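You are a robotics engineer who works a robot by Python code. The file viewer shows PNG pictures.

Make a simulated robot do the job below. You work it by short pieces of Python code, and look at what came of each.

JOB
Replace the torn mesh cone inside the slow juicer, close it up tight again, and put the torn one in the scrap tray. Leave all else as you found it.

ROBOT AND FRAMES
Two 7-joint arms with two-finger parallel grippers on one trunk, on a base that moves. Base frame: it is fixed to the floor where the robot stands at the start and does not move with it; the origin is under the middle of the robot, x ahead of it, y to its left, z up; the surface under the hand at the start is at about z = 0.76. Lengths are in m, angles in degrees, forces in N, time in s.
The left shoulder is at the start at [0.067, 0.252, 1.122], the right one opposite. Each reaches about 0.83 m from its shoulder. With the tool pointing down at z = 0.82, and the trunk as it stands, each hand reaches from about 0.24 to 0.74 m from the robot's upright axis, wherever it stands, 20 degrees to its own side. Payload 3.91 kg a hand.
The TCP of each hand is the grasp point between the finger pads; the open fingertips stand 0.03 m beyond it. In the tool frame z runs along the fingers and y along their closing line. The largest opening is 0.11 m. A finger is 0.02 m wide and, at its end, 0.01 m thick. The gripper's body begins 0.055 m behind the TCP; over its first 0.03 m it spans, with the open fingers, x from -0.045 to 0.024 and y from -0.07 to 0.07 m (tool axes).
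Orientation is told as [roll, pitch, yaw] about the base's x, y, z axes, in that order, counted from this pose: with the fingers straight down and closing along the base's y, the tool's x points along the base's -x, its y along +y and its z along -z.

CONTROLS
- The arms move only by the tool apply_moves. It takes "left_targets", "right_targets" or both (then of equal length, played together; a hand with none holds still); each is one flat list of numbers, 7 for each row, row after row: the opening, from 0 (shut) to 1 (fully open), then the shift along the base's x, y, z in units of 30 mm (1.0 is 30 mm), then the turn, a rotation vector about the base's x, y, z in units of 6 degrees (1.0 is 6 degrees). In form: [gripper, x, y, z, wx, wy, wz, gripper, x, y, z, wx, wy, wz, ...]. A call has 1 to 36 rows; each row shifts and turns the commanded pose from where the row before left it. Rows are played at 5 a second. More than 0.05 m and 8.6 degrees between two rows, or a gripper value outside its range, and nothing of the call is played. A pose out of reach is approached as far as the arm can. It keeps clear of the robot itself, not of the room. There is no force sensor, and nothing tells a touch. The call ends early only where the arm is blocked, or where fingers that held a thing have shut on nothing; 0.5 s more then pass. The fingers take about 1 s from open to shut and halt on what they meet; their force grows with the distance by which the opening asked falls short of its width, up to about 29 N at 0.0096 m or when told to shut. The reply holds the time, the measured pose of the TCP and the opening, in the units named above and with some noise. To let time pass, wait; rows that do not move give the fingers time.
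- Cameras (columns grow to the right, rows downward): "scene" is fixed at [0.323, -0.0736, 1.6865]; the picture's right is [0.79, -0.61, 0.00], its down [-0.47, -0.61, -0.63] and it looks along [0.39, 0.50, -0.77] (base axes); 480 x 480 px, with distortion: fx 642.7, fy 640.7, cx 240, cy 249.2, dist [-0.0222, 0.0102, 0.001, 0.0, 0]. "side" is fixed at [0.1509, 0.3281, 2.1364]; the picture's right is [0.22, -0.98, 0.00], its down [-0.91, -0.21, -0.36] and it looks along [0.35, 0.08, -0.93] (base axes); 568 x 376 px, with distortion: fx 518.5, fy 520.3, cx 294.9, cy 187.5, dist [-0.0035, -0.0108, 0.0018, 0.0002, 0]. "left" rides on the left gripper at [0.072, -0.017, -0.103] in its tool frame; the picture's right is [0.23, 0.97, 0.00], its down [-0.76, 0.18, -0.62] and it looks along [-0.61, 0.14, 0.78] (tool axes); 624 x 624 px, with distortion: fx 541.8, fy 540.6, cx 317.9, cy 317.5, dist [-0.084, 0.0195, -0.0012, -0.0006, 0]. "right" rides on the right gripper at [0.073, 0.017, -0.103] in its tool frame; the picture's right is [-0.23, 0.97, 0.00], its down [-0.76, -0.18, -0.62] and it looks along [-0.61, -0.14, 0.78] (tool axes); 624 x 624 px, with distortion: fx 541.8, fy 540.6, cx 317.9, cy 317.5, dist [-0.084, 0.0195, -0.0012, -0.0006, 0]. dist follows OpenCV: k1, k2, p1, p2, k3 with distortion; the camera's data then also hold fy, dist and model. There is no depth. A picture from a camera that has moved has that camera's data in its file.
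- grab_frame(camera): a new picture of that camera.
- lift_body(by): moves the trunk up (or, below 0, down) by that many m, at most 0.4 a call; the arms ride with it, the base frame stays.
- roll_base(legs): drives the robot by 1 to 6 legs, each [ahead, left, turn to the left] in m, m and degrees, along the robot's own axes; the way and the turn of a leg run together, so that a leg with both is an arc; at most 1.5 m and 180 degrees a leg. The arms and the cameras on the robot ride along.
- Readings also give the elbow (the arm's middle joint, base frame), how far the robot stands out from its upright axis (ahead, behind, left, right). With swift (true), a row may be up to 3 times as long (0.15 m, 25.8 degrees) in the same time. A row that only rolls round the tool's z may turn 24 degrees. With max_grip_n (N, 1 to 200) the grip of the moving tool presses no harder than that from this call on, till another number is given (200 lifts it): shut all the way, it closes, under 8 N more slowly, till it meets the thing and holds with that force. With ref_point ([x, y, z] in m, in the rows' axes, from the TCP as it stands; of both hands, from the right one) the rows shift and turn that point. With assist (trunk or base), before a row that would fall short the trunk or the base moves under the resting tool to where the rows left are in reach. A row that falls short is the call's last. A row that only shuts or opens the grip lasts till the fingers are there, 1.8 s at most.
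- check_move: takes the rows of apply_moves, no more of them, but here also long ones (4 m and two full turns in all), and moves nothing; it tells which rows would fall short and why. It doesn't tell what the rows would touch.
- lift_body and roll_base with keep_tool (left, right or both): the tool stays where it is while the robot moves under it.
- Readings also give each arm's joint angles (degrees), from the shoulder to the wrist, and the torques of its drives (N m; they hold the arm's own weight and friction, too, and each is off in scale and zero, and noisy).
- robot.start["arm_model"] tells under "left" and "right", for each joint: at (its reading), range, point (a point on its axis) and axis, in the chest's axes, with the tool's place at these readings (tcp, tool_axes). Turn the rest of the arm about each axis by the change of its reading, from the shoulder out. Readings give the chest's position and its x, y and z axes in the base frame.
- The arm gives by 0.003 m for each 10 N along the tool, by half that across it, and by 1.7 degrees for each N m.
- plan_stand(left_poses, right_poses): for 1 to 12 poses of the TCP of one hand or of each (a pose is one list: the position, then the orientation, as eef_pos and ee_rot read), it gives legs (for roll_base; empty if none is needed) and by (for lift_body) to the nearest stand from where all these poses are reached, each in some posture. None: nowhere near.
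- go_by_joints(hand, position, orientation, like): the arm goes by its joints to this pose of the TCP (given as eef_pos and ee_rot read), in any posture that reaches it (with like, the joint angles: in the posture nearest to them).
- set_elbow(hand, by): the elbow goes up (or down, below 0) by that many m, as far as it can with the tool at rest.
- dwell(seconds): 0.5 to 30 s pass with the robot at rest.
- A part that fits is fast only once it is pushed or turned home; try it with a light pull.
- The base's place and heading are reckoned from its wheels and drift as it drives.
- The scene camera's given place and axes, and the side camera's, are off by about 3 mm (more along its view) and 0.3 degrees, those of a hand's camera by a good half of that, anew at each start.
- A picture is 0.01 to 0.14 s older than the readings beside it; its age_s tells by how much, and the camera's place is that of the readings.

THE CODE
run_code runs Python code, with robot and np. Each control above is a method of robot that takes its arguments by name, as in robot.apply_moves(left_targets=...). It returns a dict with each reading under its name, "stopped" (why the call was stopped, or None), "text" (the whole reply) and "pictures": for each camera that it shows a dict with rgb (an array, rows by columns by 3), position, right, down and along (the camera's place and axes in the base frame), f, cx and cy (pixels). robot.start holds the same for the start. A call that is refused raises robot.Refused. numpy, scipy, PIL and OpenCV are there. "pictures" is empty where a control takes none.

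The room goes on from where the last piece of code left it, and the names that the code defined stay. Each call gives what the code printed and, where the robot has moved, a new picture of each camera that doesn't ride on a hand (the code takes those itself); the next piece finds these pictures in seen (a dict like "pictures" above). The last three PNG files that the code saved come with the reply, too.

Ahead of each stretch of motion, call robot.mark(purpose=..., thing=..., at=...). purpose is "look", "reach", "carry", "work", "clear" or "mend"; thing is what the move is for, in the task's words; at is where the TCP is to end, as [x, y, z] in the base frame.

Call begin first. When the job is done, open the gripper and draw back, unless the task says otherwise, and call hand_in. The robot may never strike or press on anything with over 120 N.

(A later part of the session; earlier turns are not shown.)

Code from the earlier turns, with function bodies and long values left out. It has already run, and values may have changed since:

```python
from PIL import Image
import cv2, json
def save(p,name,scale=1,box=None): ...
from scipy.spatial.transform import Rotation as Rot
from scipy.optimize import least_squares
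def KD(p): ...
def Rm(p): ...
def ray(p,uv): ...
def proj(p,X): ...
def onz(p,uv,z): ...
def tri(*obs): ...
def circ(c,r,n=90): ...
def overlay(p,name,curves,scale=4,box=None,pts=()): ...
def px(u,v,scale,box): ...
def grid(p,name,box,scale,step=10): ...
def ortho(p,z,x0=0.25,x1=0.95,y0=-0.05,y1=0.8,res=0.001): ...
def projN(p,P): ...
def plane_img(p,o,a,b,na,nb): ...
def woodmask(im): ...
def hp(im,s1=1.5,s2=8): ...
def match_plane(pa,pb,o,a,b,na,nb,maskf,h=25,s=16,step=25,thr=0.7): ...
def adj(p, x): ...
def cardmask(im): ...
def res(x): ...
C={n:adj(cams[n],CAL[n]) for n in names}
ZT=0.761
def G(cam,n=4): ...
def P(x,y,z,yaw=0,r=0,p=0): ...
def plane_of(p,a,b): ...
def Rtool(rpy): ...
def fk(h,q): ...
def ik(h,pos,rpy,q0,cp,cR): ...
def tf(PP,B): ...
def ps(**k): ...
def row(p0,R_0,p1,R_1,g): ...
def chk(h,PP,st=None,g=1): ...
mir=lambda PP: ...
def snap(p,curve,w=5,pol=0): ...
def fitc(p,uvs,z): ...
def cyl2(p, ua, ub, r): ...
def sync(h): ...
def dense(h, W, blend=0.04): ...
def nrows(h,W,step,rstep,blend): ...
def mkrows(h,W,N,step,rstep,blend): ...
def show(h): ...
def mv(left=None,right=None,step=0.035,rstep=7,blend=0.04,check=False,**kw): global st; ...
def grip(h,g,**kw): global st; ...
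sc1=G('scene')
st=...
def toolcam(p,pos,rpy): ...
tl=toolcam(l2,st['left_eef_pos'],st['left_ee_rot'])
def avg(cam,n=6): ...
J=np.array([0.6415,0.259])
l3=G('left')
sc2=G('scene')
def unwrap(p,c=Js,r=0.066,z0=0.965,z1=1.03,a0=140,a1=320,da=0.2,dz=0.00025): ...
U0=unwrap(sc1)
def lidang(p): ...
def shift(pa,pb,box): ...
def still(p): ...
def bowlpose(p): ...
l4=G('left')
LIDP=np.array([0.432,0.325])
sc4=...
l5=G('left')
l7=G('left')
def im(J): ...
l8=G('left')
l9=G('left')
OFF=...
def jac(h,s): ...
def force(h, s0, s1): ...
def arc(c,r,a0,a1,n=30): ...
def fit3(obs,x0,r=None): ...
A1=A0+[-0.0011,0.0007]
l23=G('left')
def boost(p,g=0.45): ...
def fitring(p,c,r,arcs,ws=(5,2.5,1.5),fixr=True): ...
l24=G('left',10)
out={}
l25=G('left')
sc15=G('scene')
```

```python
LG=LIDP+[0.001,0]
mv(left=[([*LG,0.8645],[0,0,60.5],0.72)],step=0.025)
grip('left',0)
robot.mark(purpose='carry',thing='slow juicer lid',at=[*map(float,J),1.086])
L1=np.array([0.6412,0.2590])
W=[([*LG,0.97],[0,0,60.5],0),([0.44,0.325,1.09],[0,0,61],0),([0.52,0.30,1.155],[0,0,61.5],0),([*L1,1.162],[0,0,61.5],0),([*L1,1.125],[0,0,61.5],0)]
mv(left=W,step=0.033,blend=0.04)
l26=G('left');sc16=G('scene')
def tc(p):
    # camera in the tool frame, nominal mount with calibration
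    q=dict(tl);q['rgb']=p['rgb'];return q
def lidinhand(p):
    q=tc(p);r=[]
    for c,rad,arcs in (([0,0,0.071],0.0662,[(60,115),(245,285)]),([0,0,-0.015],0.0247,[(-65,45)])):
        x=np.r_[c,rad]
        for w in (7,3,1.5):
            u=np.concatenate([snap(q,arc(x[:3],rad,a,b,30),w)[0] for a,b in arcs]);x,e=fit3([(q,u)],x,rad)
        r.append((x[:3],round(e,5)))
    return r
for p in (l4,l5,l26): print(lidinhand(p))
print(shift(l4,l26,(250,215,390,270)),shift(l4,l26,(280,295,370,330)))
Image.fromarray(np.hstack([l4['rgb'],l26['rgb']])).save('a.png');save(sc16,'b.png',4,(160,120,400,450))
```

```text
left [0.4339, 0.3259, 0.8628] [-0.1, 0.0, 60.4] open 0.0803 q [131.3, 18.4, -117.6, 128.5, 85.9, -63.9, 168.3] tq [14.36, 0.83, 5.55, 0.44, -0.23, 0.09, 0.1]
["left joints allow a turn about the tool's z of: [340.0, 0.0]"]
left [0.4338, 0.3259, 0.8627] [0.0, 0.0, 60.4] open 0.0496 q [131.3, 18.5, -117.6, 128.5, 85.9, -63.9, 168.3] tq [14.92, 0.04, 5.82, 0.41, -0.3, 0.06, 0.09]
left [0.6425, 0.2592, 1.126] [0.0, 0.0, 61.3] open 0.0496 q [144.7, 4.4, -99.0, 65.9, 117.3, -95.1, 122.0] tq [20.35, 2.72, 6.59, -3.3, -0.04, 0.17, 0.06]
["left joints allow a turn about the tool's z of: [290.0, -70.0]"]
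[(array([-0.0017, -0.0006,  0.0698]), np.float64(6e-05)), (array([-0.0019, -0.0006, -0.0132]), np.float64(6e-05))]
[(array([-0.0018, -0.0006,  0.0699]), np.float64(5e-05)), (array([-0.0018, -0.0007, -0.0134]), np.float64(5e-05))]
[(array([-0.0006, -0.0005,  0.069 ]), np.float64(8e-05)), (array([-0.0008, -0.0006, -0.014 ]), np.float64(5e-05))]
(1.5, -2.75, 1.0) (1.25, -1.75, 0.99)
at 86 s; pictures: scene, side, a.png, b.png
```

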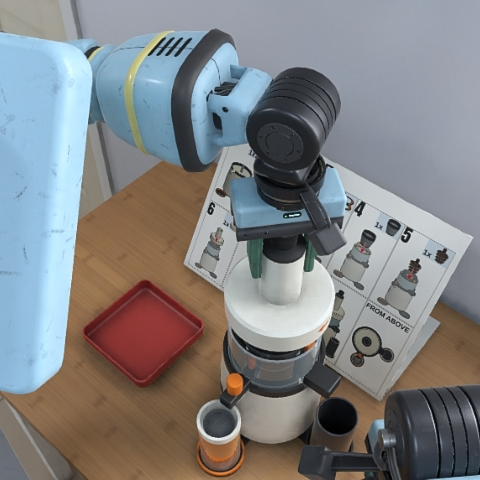

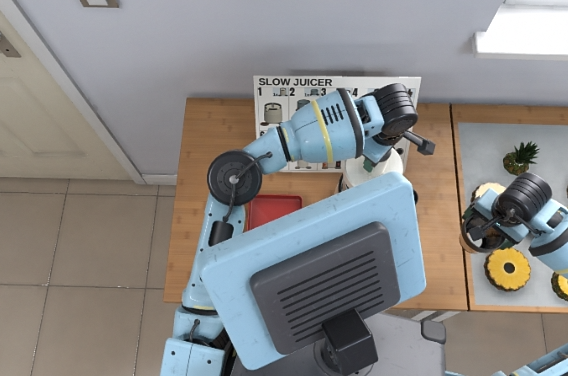

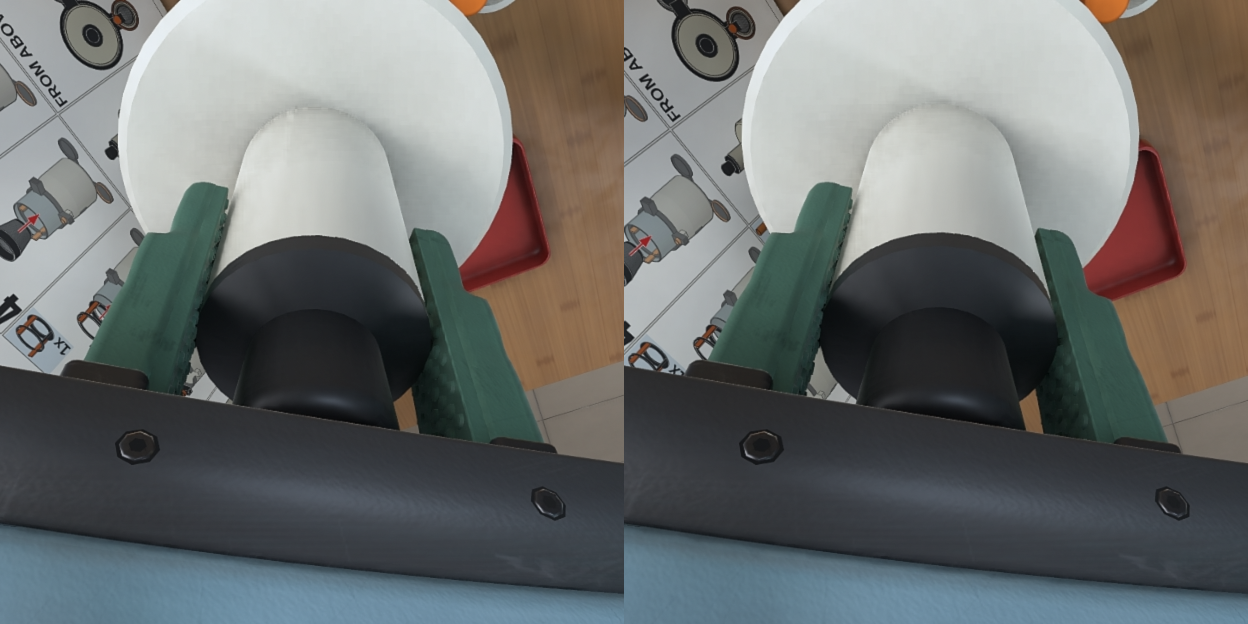

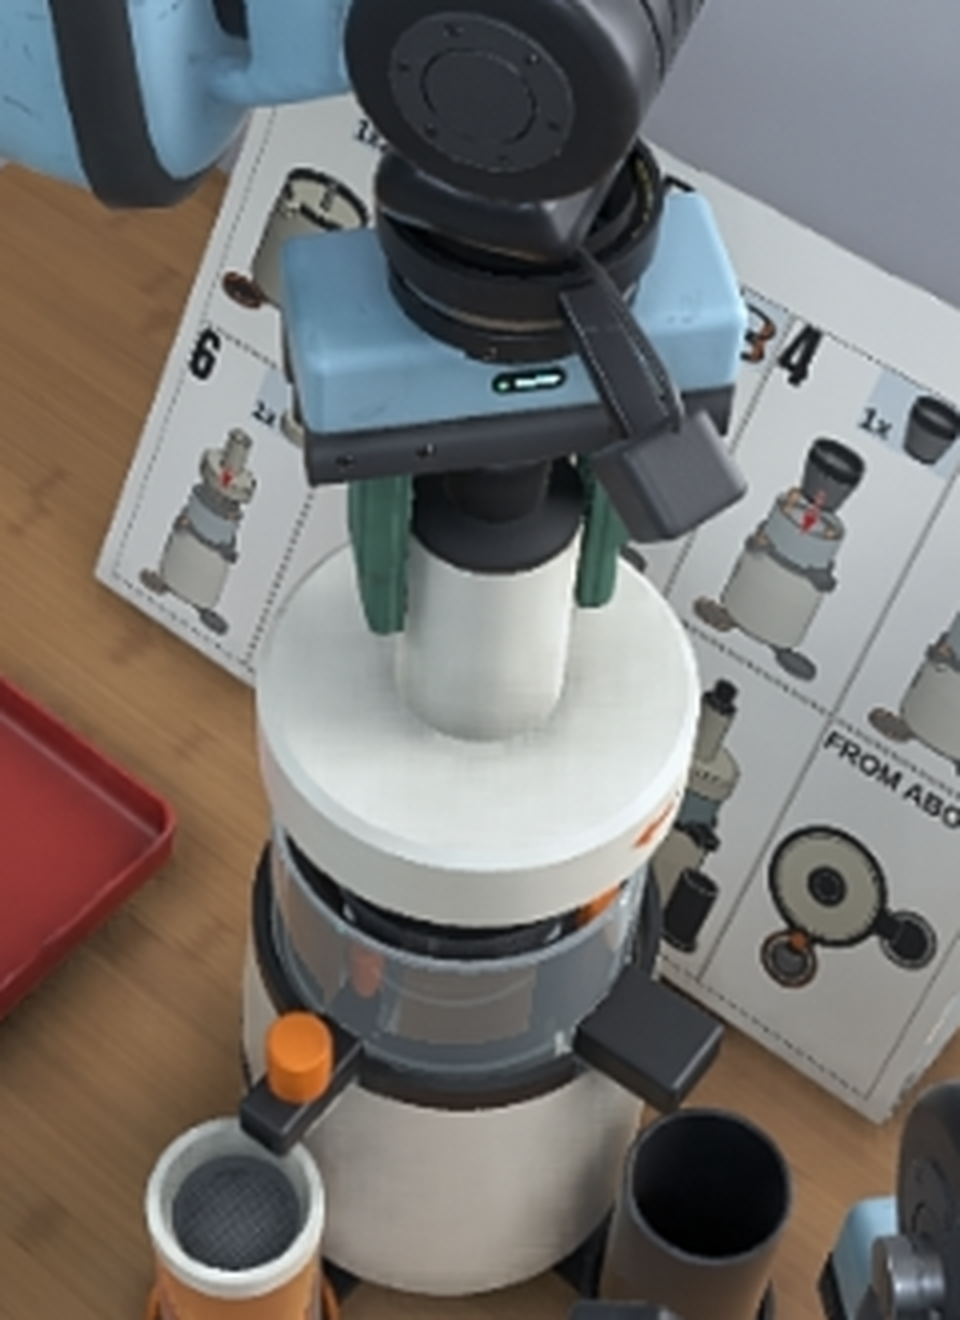

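```python
L1=np.array([0.6406,0.2591])
mv(left=[([*L1,1.100],[0,0,61.5],0)],step=0.012);s_free=st
for z in (1.089,1.086,1.0835,1.081):
    mv(left=[([*L1,z],[0,0,61.5],0)],step=0.005)
    F=force('left',s_free,st);print(z,F)
    if F[2]<-4: break
sc17=G('scene');print(bowlpose(sc17));print(lidinhand(G('left')))
Image.fromarray(np.vstack([U0,unwrap(sc17)])).save('a.png');save(sc17,'b.png',4,(160,150,400,480))
```

```text
left [0.6417, 0.2596, 1.1007] [0.0, 0.0, 61.3] open 0.0496 q [142.7, 5.5, -99.5, 69.5, 115.7, -92.5, 123.9] tq [19.55, 1.93, 7.12, -3.23, 0.0, 0.03, 0.07]
["left joints allow a turn about the tool's z of: [300.0, -50.0]"]
left [0.6409, 0.2604, 1.0894] [0.0, 0.1, 61.3] open 0.0496 q [141.8, 6.1, -99.8, 70.9, 115.0, -91.5, 124.6] tq [19.76, 2.55, 6.83, -3.37, -0.11, 0.07, 0.0]
["left joints allow a turn about the tool's z of: [300.0, -50.0]"]
1.089 [0.7436 0.4596 0.2102]
left [0.641, 0.2599, 1.0856] [0.0, 0.1, 61.3] open 0.0496 q [141.5, 6.1, -99.9, 71.2, 114.7, -91.2, 124.7] tq [20.23, 1.71, 6.7, -3.41, 0.03, -0.04, -0.03]
["left joints allow a turn about the tool's z of: [300.0, -50.0]"]
1.086 [-0.2206  0.2546  0.6553]
left [0.6412, 0.2603, 1.0847] [-0.1, 0.1, 61.3] open 0.0496 q [141.3, 6.3, -99.9, 71.4, 114.5, -91.0, 124.8] tq [17.89, 1.48, 6.22, -2.74, 0.38, -0.47, 0.05]
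["left joints allow a turn about the tool's z of: [300.0, -50.0]"]
1.0835 [-2.6616  1.4275 -3.0277]
left [0.6413, 0.2602, 1.0846] [0.0, 0.1, 61.3] open 0.0496 q [141.2, 6.2, -99.9, 71.2, 114.5, -91.1, 124.6] tq [15.99, 0.27, 4.97, -1.76, -0.07, 0.09, 0.03]
["left joints allow a turn about the tool's z of: [300.0, -50.0]"]
1.081 [-0.1293 -0.7846 -8.0504]
('bowl turn,dz', array([ 1.6, -1.1]), array([ 0.14, -0.25,  0.6 ,  0.41]))
[(array([-0.0007, -0.0006,  0.0691]), np.float64(8e-05)), (array([-0.001 , -0.0006, -0.0136]), np.float64(5e-05))]
at 90 s; pictures: scene, side, a.png, b.png
```

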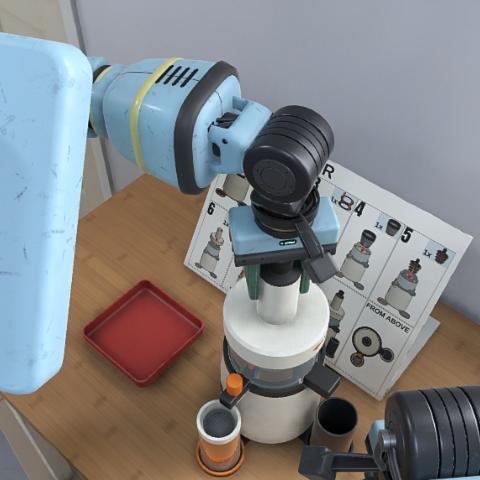

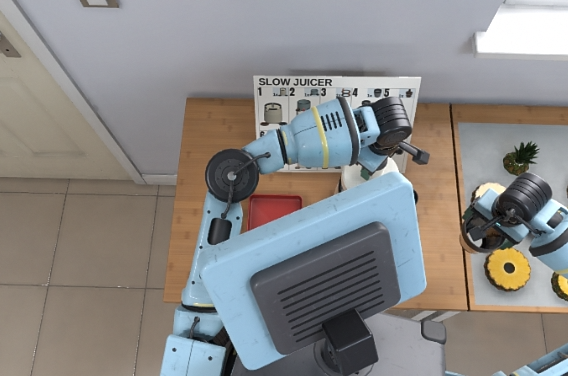

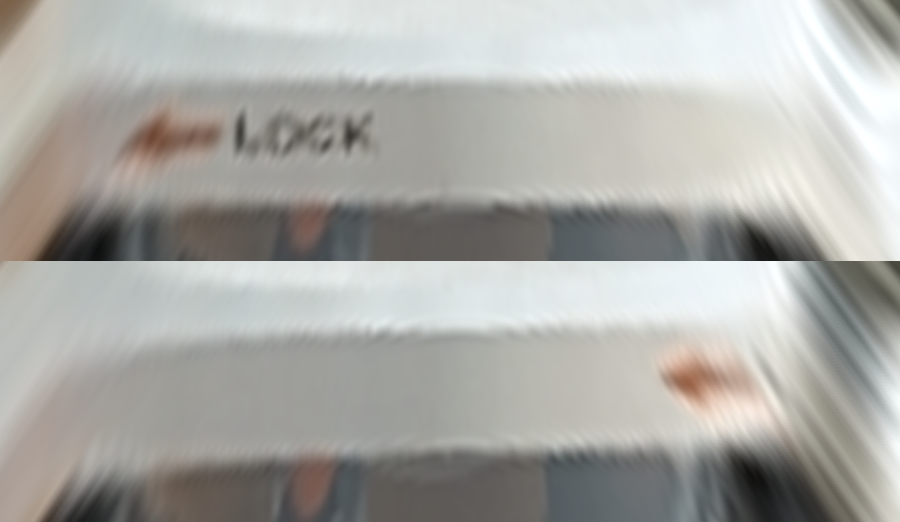

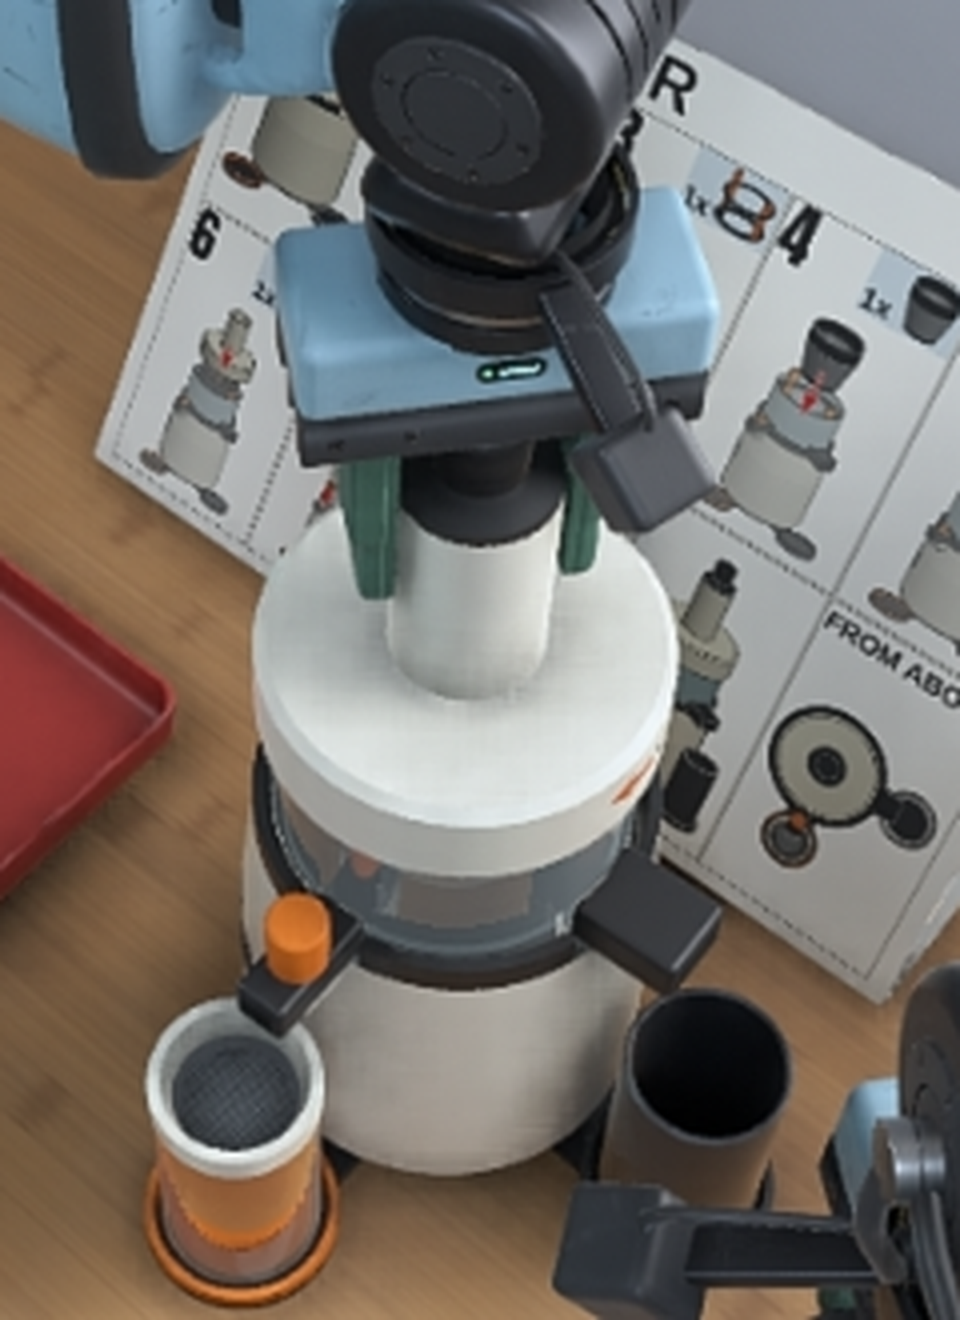

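```python
robot.mark(purpose='work',thing='slow juicer lid',at=[*map(float,L1),1.080])
L2=np.array([0.6412,0.2590])
def rep():
    p=G('scene',3);print('   lid',lidang(p),bowlpose(p)[:2],'cup',shift(sc1,p,(194,410,246,470)),'F',force('left',s_free,st).round(1));return p
mv(left=[([*L2,1.0795],[0,0,-10],0)],rstep=8);p=rep()
for yaw in (-22,-32):
    if abs(st['left_joint torques'][6])>0.55: break
    mv(left=[([*L2,1.079],[0,0,yaw],0)],rstep=5);p=rep()
Image.fromarray(np.vstack([U0,unwrap(p)])).save('a.png');save(p,'b.png',4,(160,150,400,480))
```

```text
left [0.6432, 0.2594, 1.0817] [0.0, 0.2, -9.5] open 0.0496 q [137.3, 6.5, -94.1, 71.1, 109.1, -94.6, 55.4] tq [18.14, 0.57, 6.09, -2.0, 0.01, 0.04, -0.15]
["left joints allow a turn about the tool's z of: [230.0, -120.0]"]
   lid (35.2, 0.75, 0.83) ('bowl turn,dz', array([ 1.5, -1.4])) cup (0.0, 0.0, 1.0) F [-0.8 -0.8 -3.6]
left [0.6431, 0.2592, 1.0814] [0.0, 0.2, -21.3] open 0.0496 q [136.2, 6.5, -92.5, 71.1, 107.8, -95.6, 44.0] tq [16.19, 0.66, 5.39, -1.55, -0.11, -0.11, -0.32]
["left joints allow a turn about the tool's z of: [210.0, -150.0]"]
   lid (23.4, 0.0, 0.85) ('bowl turn,dz', array([-2. ,  0.4])) cup (0.0, 0.0, 1.0) F [-0.8 -0.1 -7.2]
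left [0.6414, 0.2584, 1.0818] [0.0, 0.1, -31.0] open 0.0496 q [135.5, 6.6, -91.4, 71.2, 106.7, -96.4, 34.6] tq [17.03, 0.47, 5.47, -0.83, 0.11, -0.45, -0.49]
["left joints allow a turn about the tool's z of: [200.0, -160.0]"]
   lid (13.8, -0.5, 0.89) ('bowl turn,dz', array([-2.1,  0.8])) cup (0.0, 0.0, 1.0) F [-3.   0.8 -5.8]
at 94 s; pictures: scene, side, a.png, b.png
```

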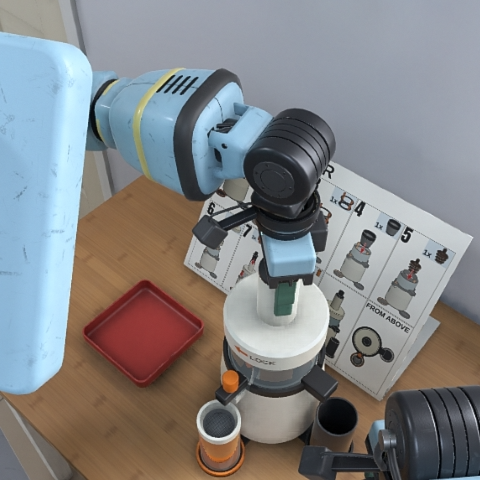

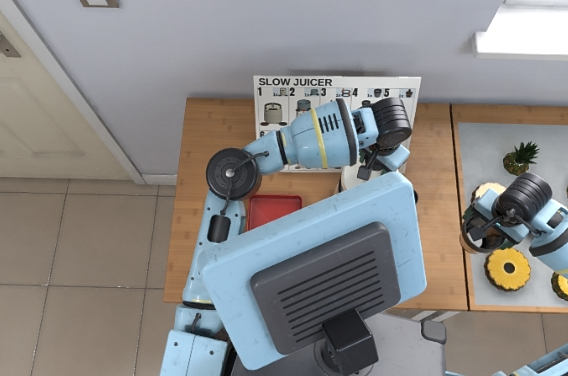

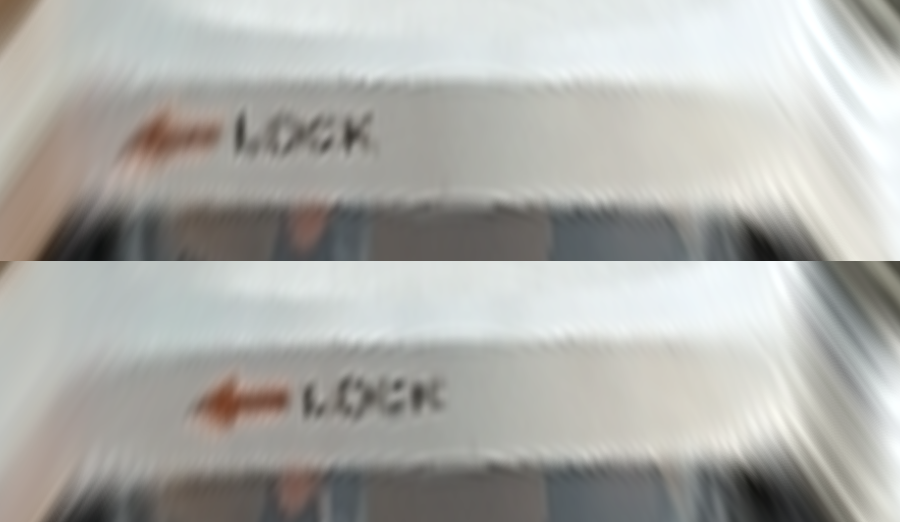

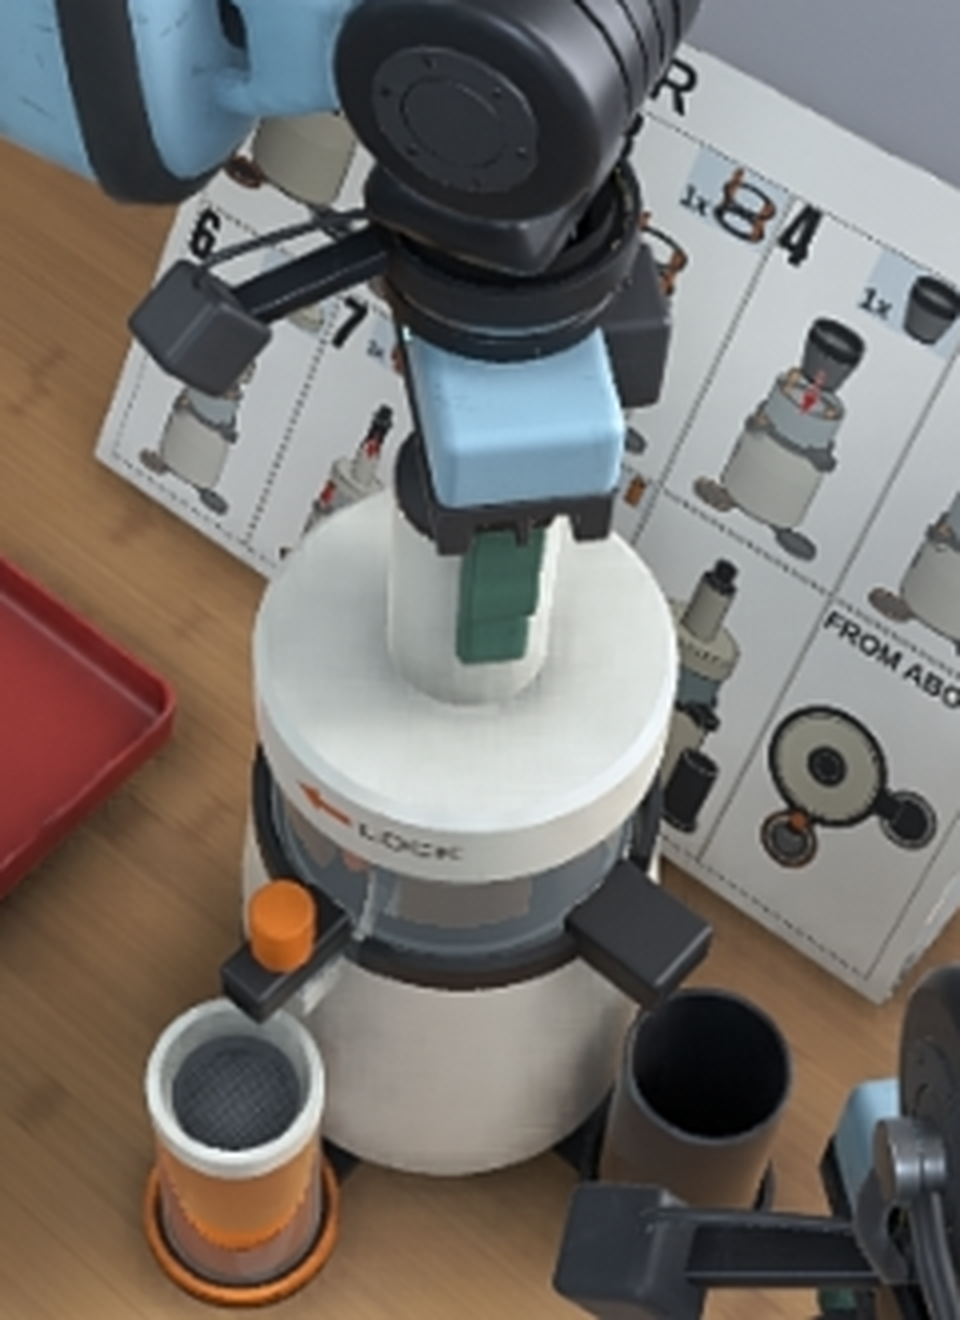

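```python
last=13.8
for yaw in (-37,-42,-47,-51):
    mv(left=[([*L2,1.079],[0,0,yaw],0)],rstep=2.5);p=rep();a=lidang(p)[0];c=shift(sc1,p,(194,410,246,470))
    if abs(st['left_joint torques'][6])>0.95 or last-a<2 or abs(c[0])+abs(c[1])>0.6: break
    last=a
Image.fromarray(np.vstack([U0,unwrap(p)])).save('a.png');save(p,'b.png',4,(160,150,400,480))
```

```text
left [0.6418, 0.2585, 1.0816] [0.1, -0.2, -35.5] open 0.0496 q [135.1, 6.7, -90.8, 71.3, 106.0, -96.5, 30.1] tq [16.6, 0.26, 5.28, -0.51, 0.15, -0.44, -0.62]
["left joints allow a turn about the tool's z of: [200.0, -150.0]"]
   lid (10.2, 0.25, 0.87) ('bowl turn,dz', array([-2.5,  1.6])) cup (0.0, 0.0, 1.0) F [-3.3  0.6 -6.6]
left [0.6414, 0.2604, 1.0801] [0.0, 0.0, -40.6] open 0.0494 q [134.7, 6.7, -90.2, 71.3, 105.6, -97.1, 25.0] tq [16.5, 0.49, 5.27, -0.66, 0.04, 0.02, -0.49]
["left joints allow a turn about the tool's z of: [190.0, -170.0]"]
   lid (10.4, 0.75, 0.87) ('bowl turn,dz', array([-2.5,  1.7])) cup (0.0, 0.0, 1.0) F [-1.6 -0.8 -7. ]
at 95 s; pictures: scene, side, a.png, b.png
```

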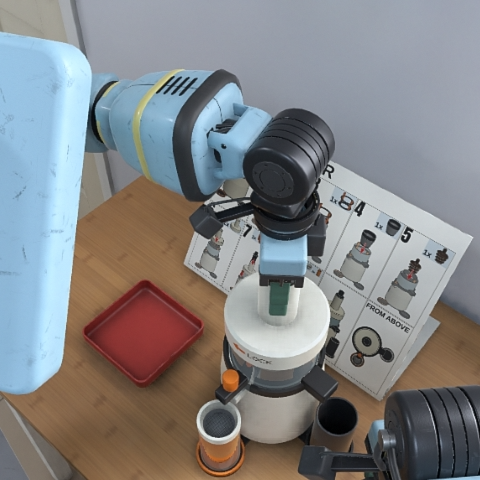

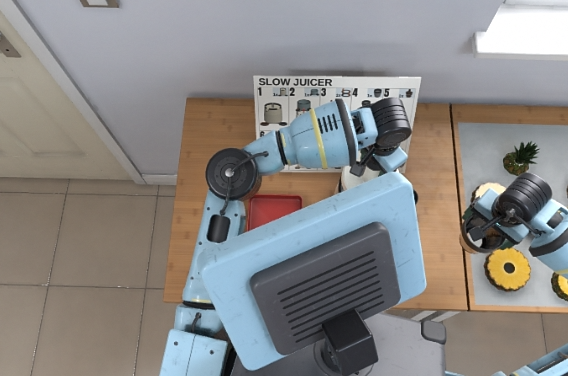

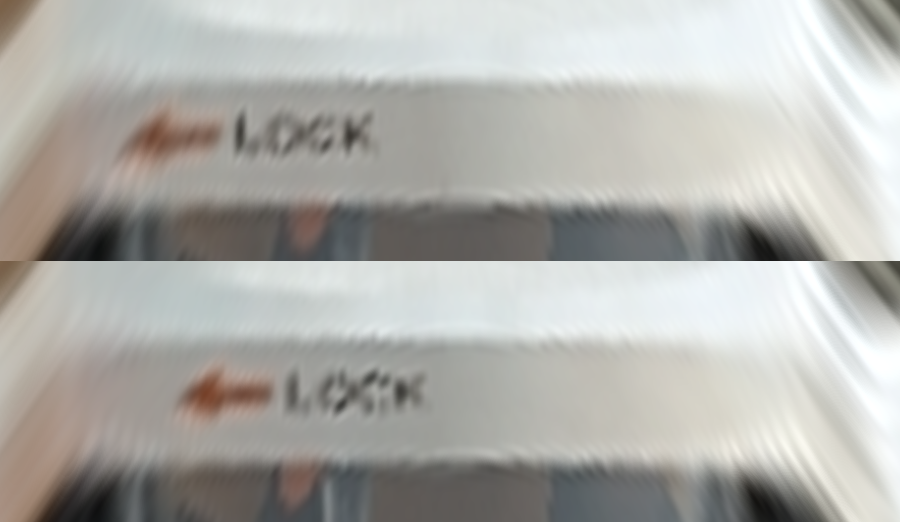

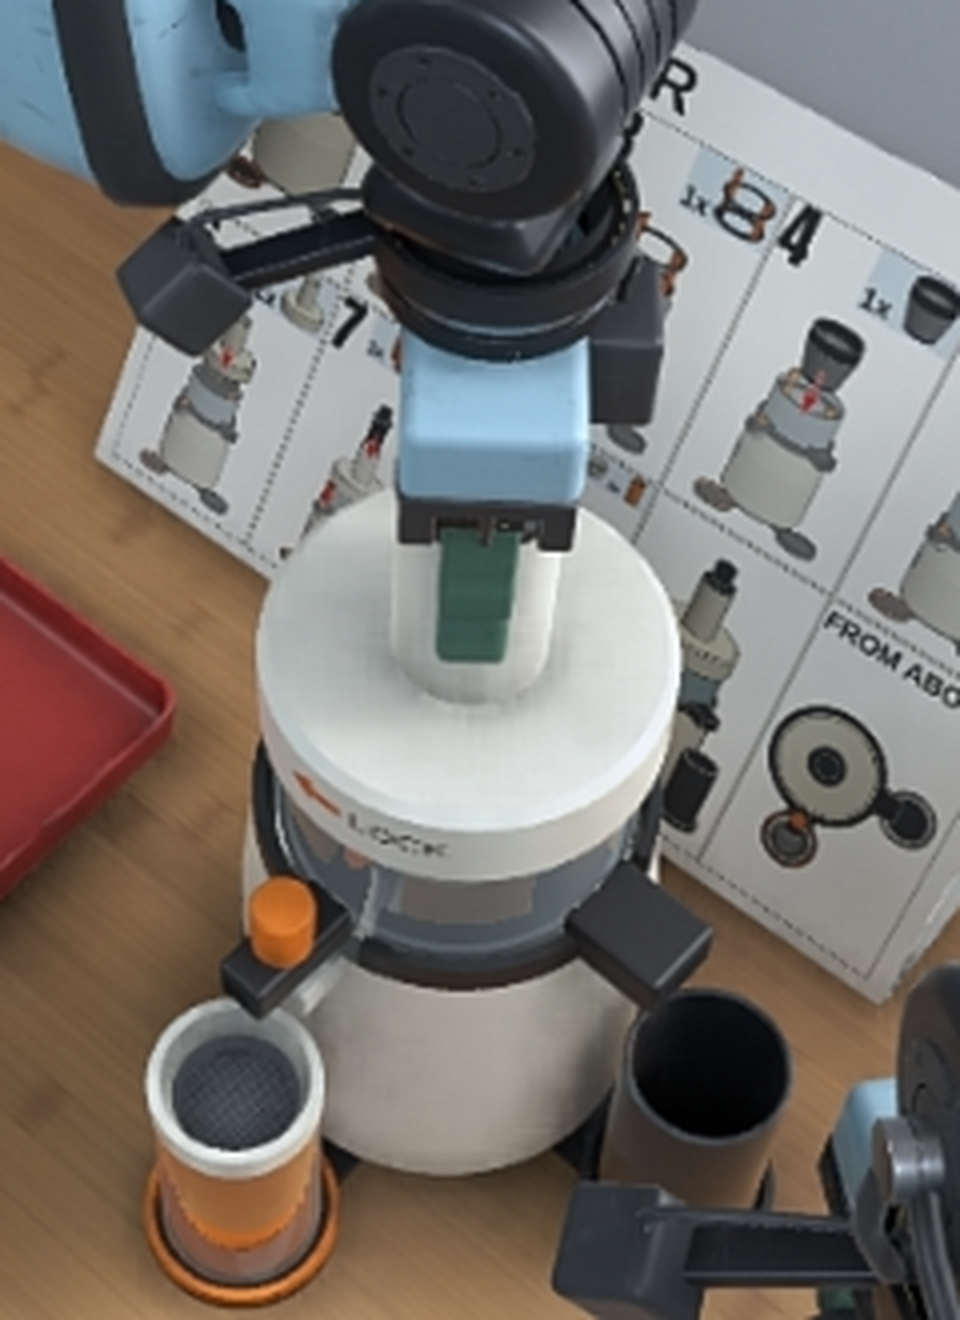

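```python
robot.mark(purpose='clear',thing='slow juicer lid',at=[*map(float,L2),1.079])
grip('left',0.75)
l27=G('left',10);sc18=G('scene',8);print(lidang(sc18),bowlpose(sc18))
print(lidinhand(l3));print(lidinhand(l27))
Image.fromarray(np.hstack([l3['rgb'],l27['rgb']])).save('a.png')
Image.fromarray(np.hstack([sc2['rgb'][270:440,205:350],sc18['rgb'][270:440,205:350]])).resize((1740,1020),Image.LANCZOS).save('b.png')
```

```text
left [0.6416, 0.2598, 1.0782] [-0.1, 0.0, -42.0] open 0.0825 q [134.4, 6.8, -90.2, 71.6, 105.4, -96.9, 23.9] tq [19.65, 1.16, 7.33, -1.78, 0.03, -0.05, 0.04]
(10.4, 0.75, 0.87) ('bowl turn,dz', array([-2.5,  1.7]), array([ 0.4 , -0.17, -0.08,  0.15]))
[(array([-0.001 , -0.0017,  0.0697]), np.float64(9e-05)), (array([-0.001 , -0.0015, -0.0134]), np.float64(6e-05))]
[(array([-0.0012, -0.0011,  0.0666]), np.float64(0.00028)), (array([ 0.0037,  0.0004, -0.0225]), np.float64(0.00017))]
at 96 s; pictures: scene, side, a.png, b.png
```

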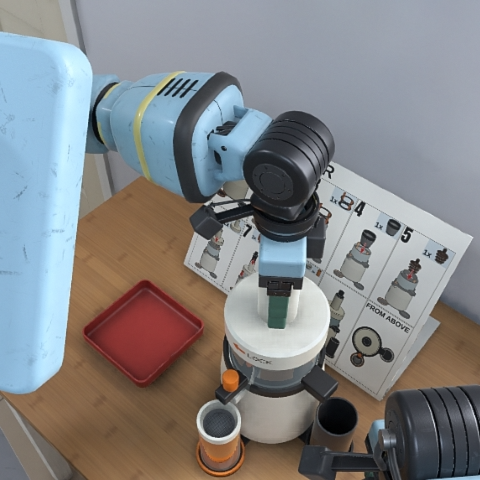

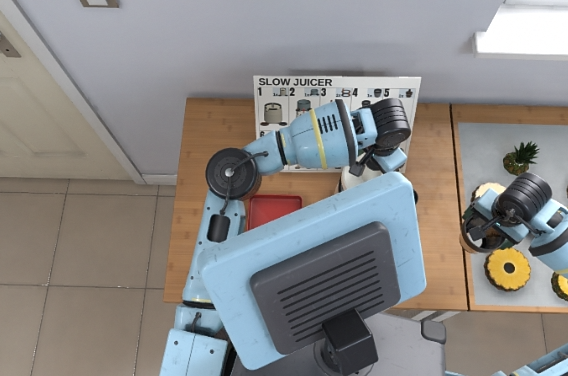

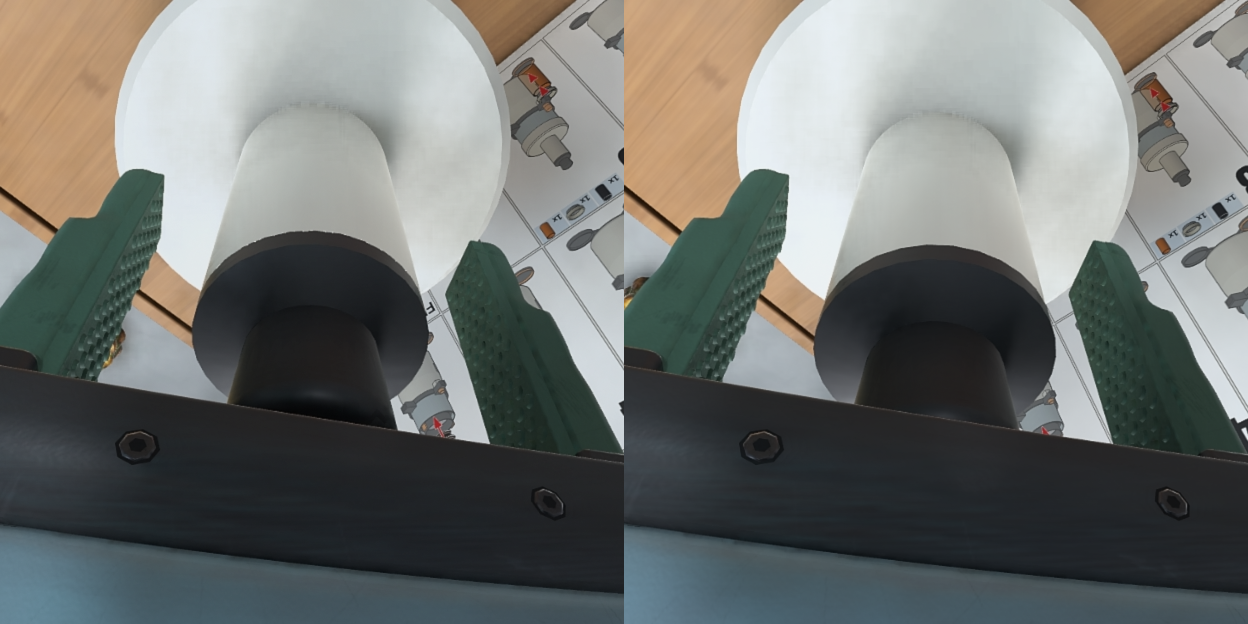

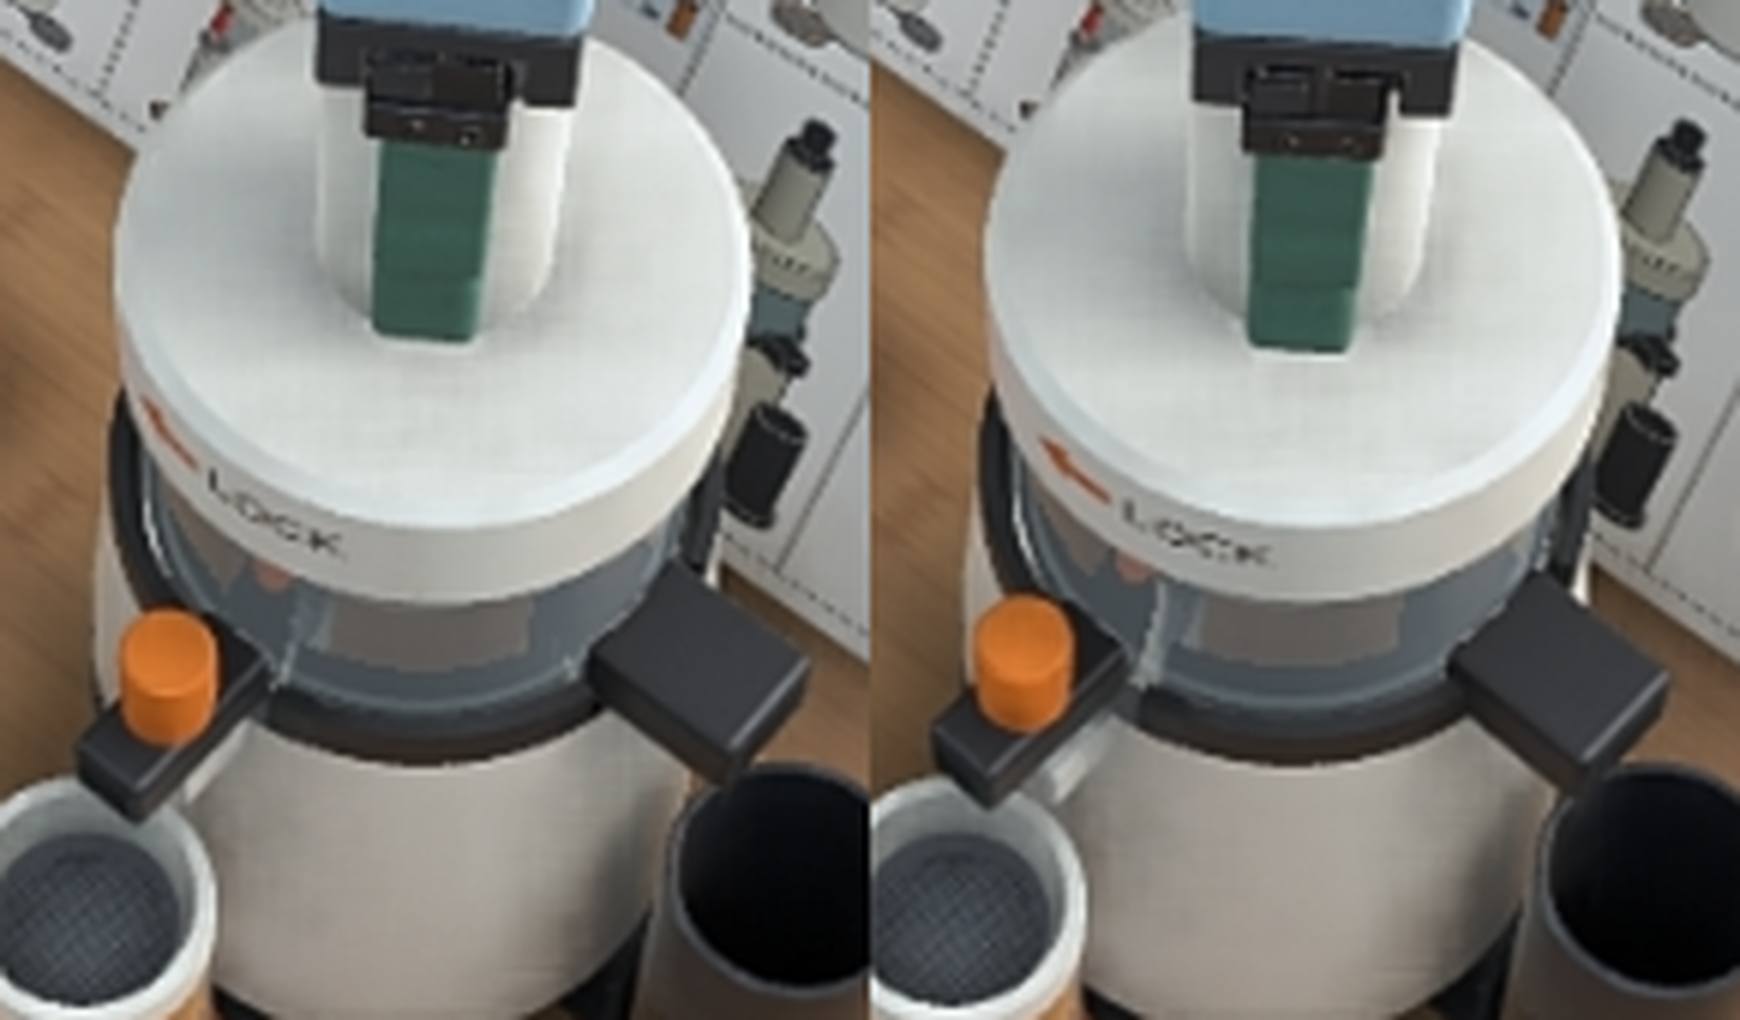

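```python
o3=np.r_[OFF,0]
cTL=tri((C['sc'],px(287,50,5,(180,100))),(C['sd'],px(67,78,5,(240,60))))[0]+o3
cTR=tri((C['sc'],px(1467,686,5,(180,100))),(C['sd'],px(906,86,5,(240,60))))[0]+o3
cBL=tri((C['sc'],px(18,820,5,(180,100))),(C['sd'],px(90,558,5,(240,60))),(C['l'],px(554,467,1.5,(0,0))))[0]+o3
cn=np.cross(cTR-cTL,cBL-cTL);cn/=np.linalg.norm(cn)
def rays(p,uv):
    K,D=KD(p);n=cv2.undistortPoints(uv[:,None,:].astype(float),K,D)[:,0,:];return np.c_[n,np.ones(len(n))]@Rm(p)
def polypts(poly):
    m=np.zeros((624,624),np.uint8);cv2.fillPoly(m,[np.array(poly,np.int32)],1);v,u=np.nonzero(m);return np.c_[u,v].astype(float)
uc=np.r_[polypts([(525,70),(595,15),(612,15),(612,250),(560,270),(510,235),(525,170)]),polypts([(425,390),(445,360),(462,405),(425,410)])]
ut=np.r_[polypts([(15,15),(110,15),(95,130),(85,175),(45,215),(15,240)]),polypts([(155,280),(180,300),(178,345),(140,335)])]
o=l3['position'];d=rays(l3,uc);Xc=o+d*(((cTL-o)@cn)/(d@cn))[:,None];d=rays(l3,ut);Xt=o+d*((ZT-o[2])/d[:,2])[:,None]
from scipy.ndimage import map_coordinates as mc
XX=np.r_[Xc,Xt];uu=np.r_[uc,ut]
x=np.zeros(6)
for s1 in (3,1.5,0.9):
    ga,gb=hp(l3['rgb'],s1,s1*2.5),hp(l27['rgb'],s1,s1*2.5);ref=mc(ga,uu.T[::-1],order=1)
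    f=lambda x:mc(gb.astype(float),projN(adj(l27,x),XX).T[::-1],order=1,mode='nearest')-ref
    s=least_squares(f,x,x_scale=0.001,loss='cauchy',f_scale=0.01,diff_step=None);x=s.x;print(x*1000,np.std(s.fun),np.std(ref))
l27c=adj(l27,x);print(l3['position'],l27c['position'])
def snapw(p,curve,w):
    g=cv2.GaussianBlur(p['rgb'].astype(np.float32),(0,0),0.7)
    uv=projN(p,curve);t=np.gradient(uv,axis=0);n=np.c_[t[:,1],-t[:,0]];n/=np.linalg.norm(n,axis=1)[:,None]
    s=np.arange(-w,w+.01,0.25);out=[]
    for a,b in zip(uv,n):
        q=a+s[:,None]*b;v=np.array([mc(g[...,k],q.T[::-1],order=1) for k in range(3)]).T
        m=np.linalg.norm(np.gradient(v,axis=0),axis=1);m=np.clip(m-0.5*m.max(),0,None);out.append(a+b*(m@s)/(m.sum()+1e-9))
    return np.array(out)
def ring2(p,c,r,arcs,ws=(5,2.5,2,2)):
    x=np.r_[c,r]
    for w in ws:
        u=np.concatenate([snapw(p,arc(x[:3],r,a,b,int(b-a)),w) for a,b in arcs]);x,e=fit3([(p,u)],x,r)
    return np.round(x[:3]*1000,2),round(e*1000,3)
for p,f in ((l3,'a.png'),(l27c,'b.png')):
    A=[(15,70),(195,245)];a=ring2(p,[0.6422,0.2592,1.0115],0.0662,A)
    B=[(20,45),(95,190),(240,285)];b=ring2(p,[0.642,0.2592,1.0995],0.0247,B)
    print(a,b)
    overlay(p,f,[arc(a[0]/1000,0.0662,*k) for k in A]+[arc(b[0]/1000,0.0247,*k) for k in B],2,(60,0,560,440))
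```

```text
[ 0.9422 -1.4735 -0.2092 -1.9213 -0.5458  1.5032] 0.01910734145518661 0.07914988
[ 0.5312 -1.5456 -0.1153 -2.3069  0.6036  1.2069] 0.012368556047499753 0.06902531
[ 0.5256 -1.5529 -0.1096 -2.3338  0.6299  1.1756] 0.010308746088691487 0.05565109
[0.5792 0.3    1.184 ] [0.5763 0.298  1.18  ]
(array([ 642.36,  259.32, 1010.82]), np.float64(0.056)) (array([ 642.51,  259.12, 1098.77]), np.float64(0.033))
(array([ 642.61,  259.57, 1010.89]), np.float64(0.057)) (array([ 642.2 ,  259.98, 1098.69]), np.float64(0.039))
at 96 s; pictures: a.png, b.png
```

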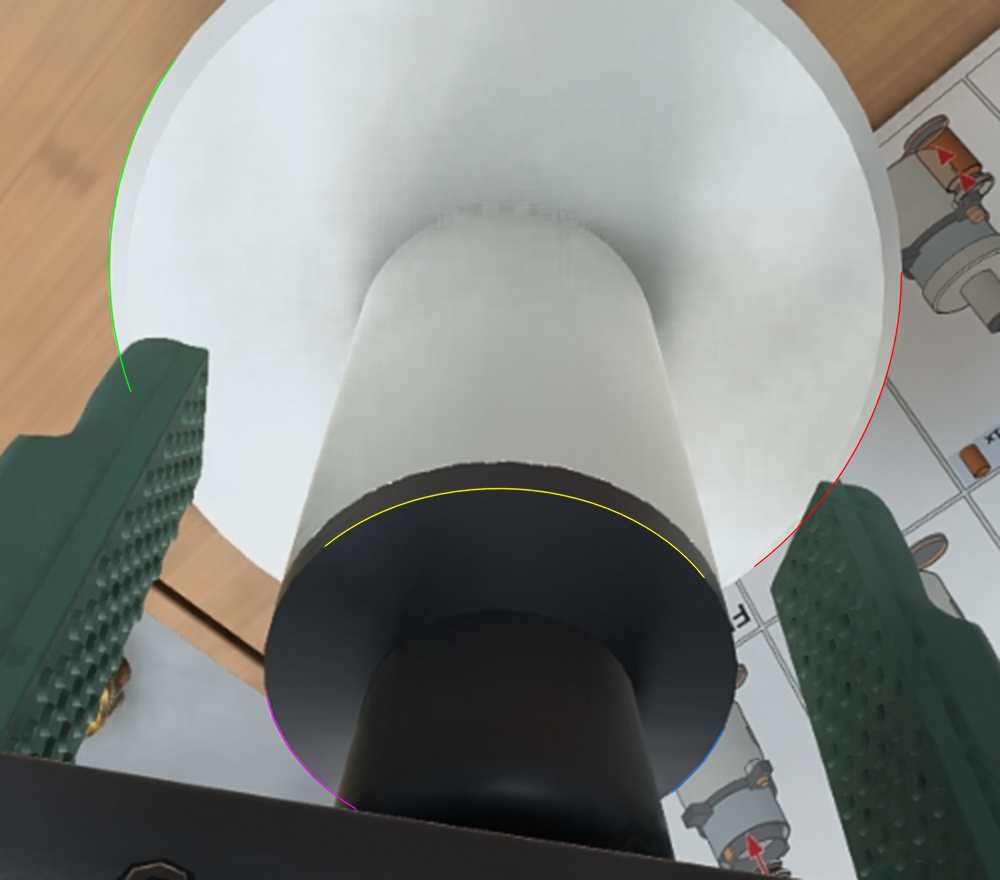

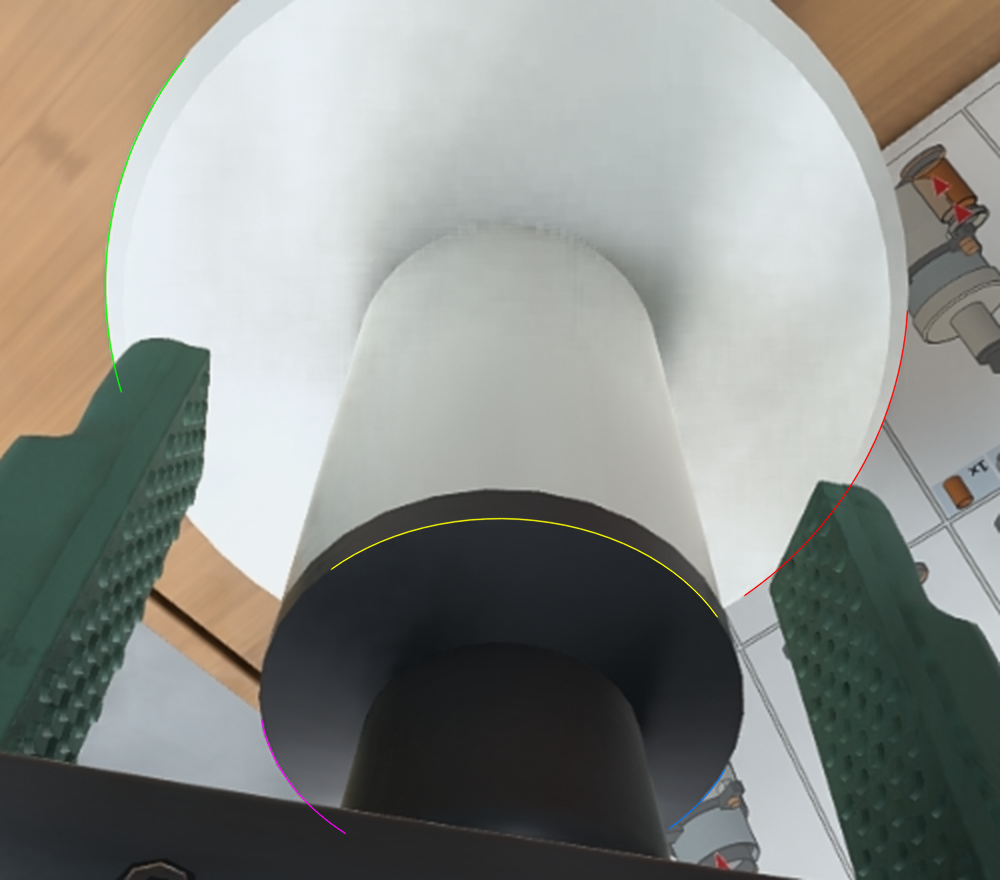

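```python
AX=np.array([0.6414,0.2592,1.069]);TH=-28
def lp(yaw,g): 
    return (AX-0.010*Rtool([0,TH,yaw])[:,2],[0,TH,yaw],g)
def wrench(h,s0,s1):
    q=np.array(s1[h+'_joint angles'],float);cR=np.array(s1['chest axes']).T;p0,Ra,_=fk(h,q);Jm=[]
    for i in range(7):
        d=np.zeros(7);d[i]=0.01;p1,Rb,_=fk(h,q+d);Jm.append(np.r_[cR@(p1-p0),cR@Rot.from_matrix(Rb@Ra.T).as_rotvec()]/np.radians(0.01))
    dt=np.array(s1[h+'_joint torques'])-np.array(s0[h+'_joint torques']);w=np.array([1,1,1,1,4,4,8.])
    return np.linalg.lstsq(np.array(Jm)*w[:,None],dt*w,rcond=None)[0].round(2)
robot.mark(purpose='reach',thing='slow juicer lid',at=[float(v) for v in lp(-42,0)[0]])
mv(left=[lp(-42,0.62)],rstep=7);s_free=st
l28=G('left');save(l28,'a.png',1.5);p=G('scene');save(p,'b.png',4,(140,150,380,450))
```

```text
left [0.6392, 0.2623, 1.078] [0.0, -28.0, -41.9] open 0.0695 q [133.3, 22.2, -88.9, 99.1, 88.6, -72.0, 37.8] tq [18.45, -0.04, 6.86, -1.53, -0.35, 0.47, 0.12]
["left joints allow a turn about the tool's z of: [210.0, -130.0]"]
at 97 s; pictures: scene, side, a.png, b.png
```

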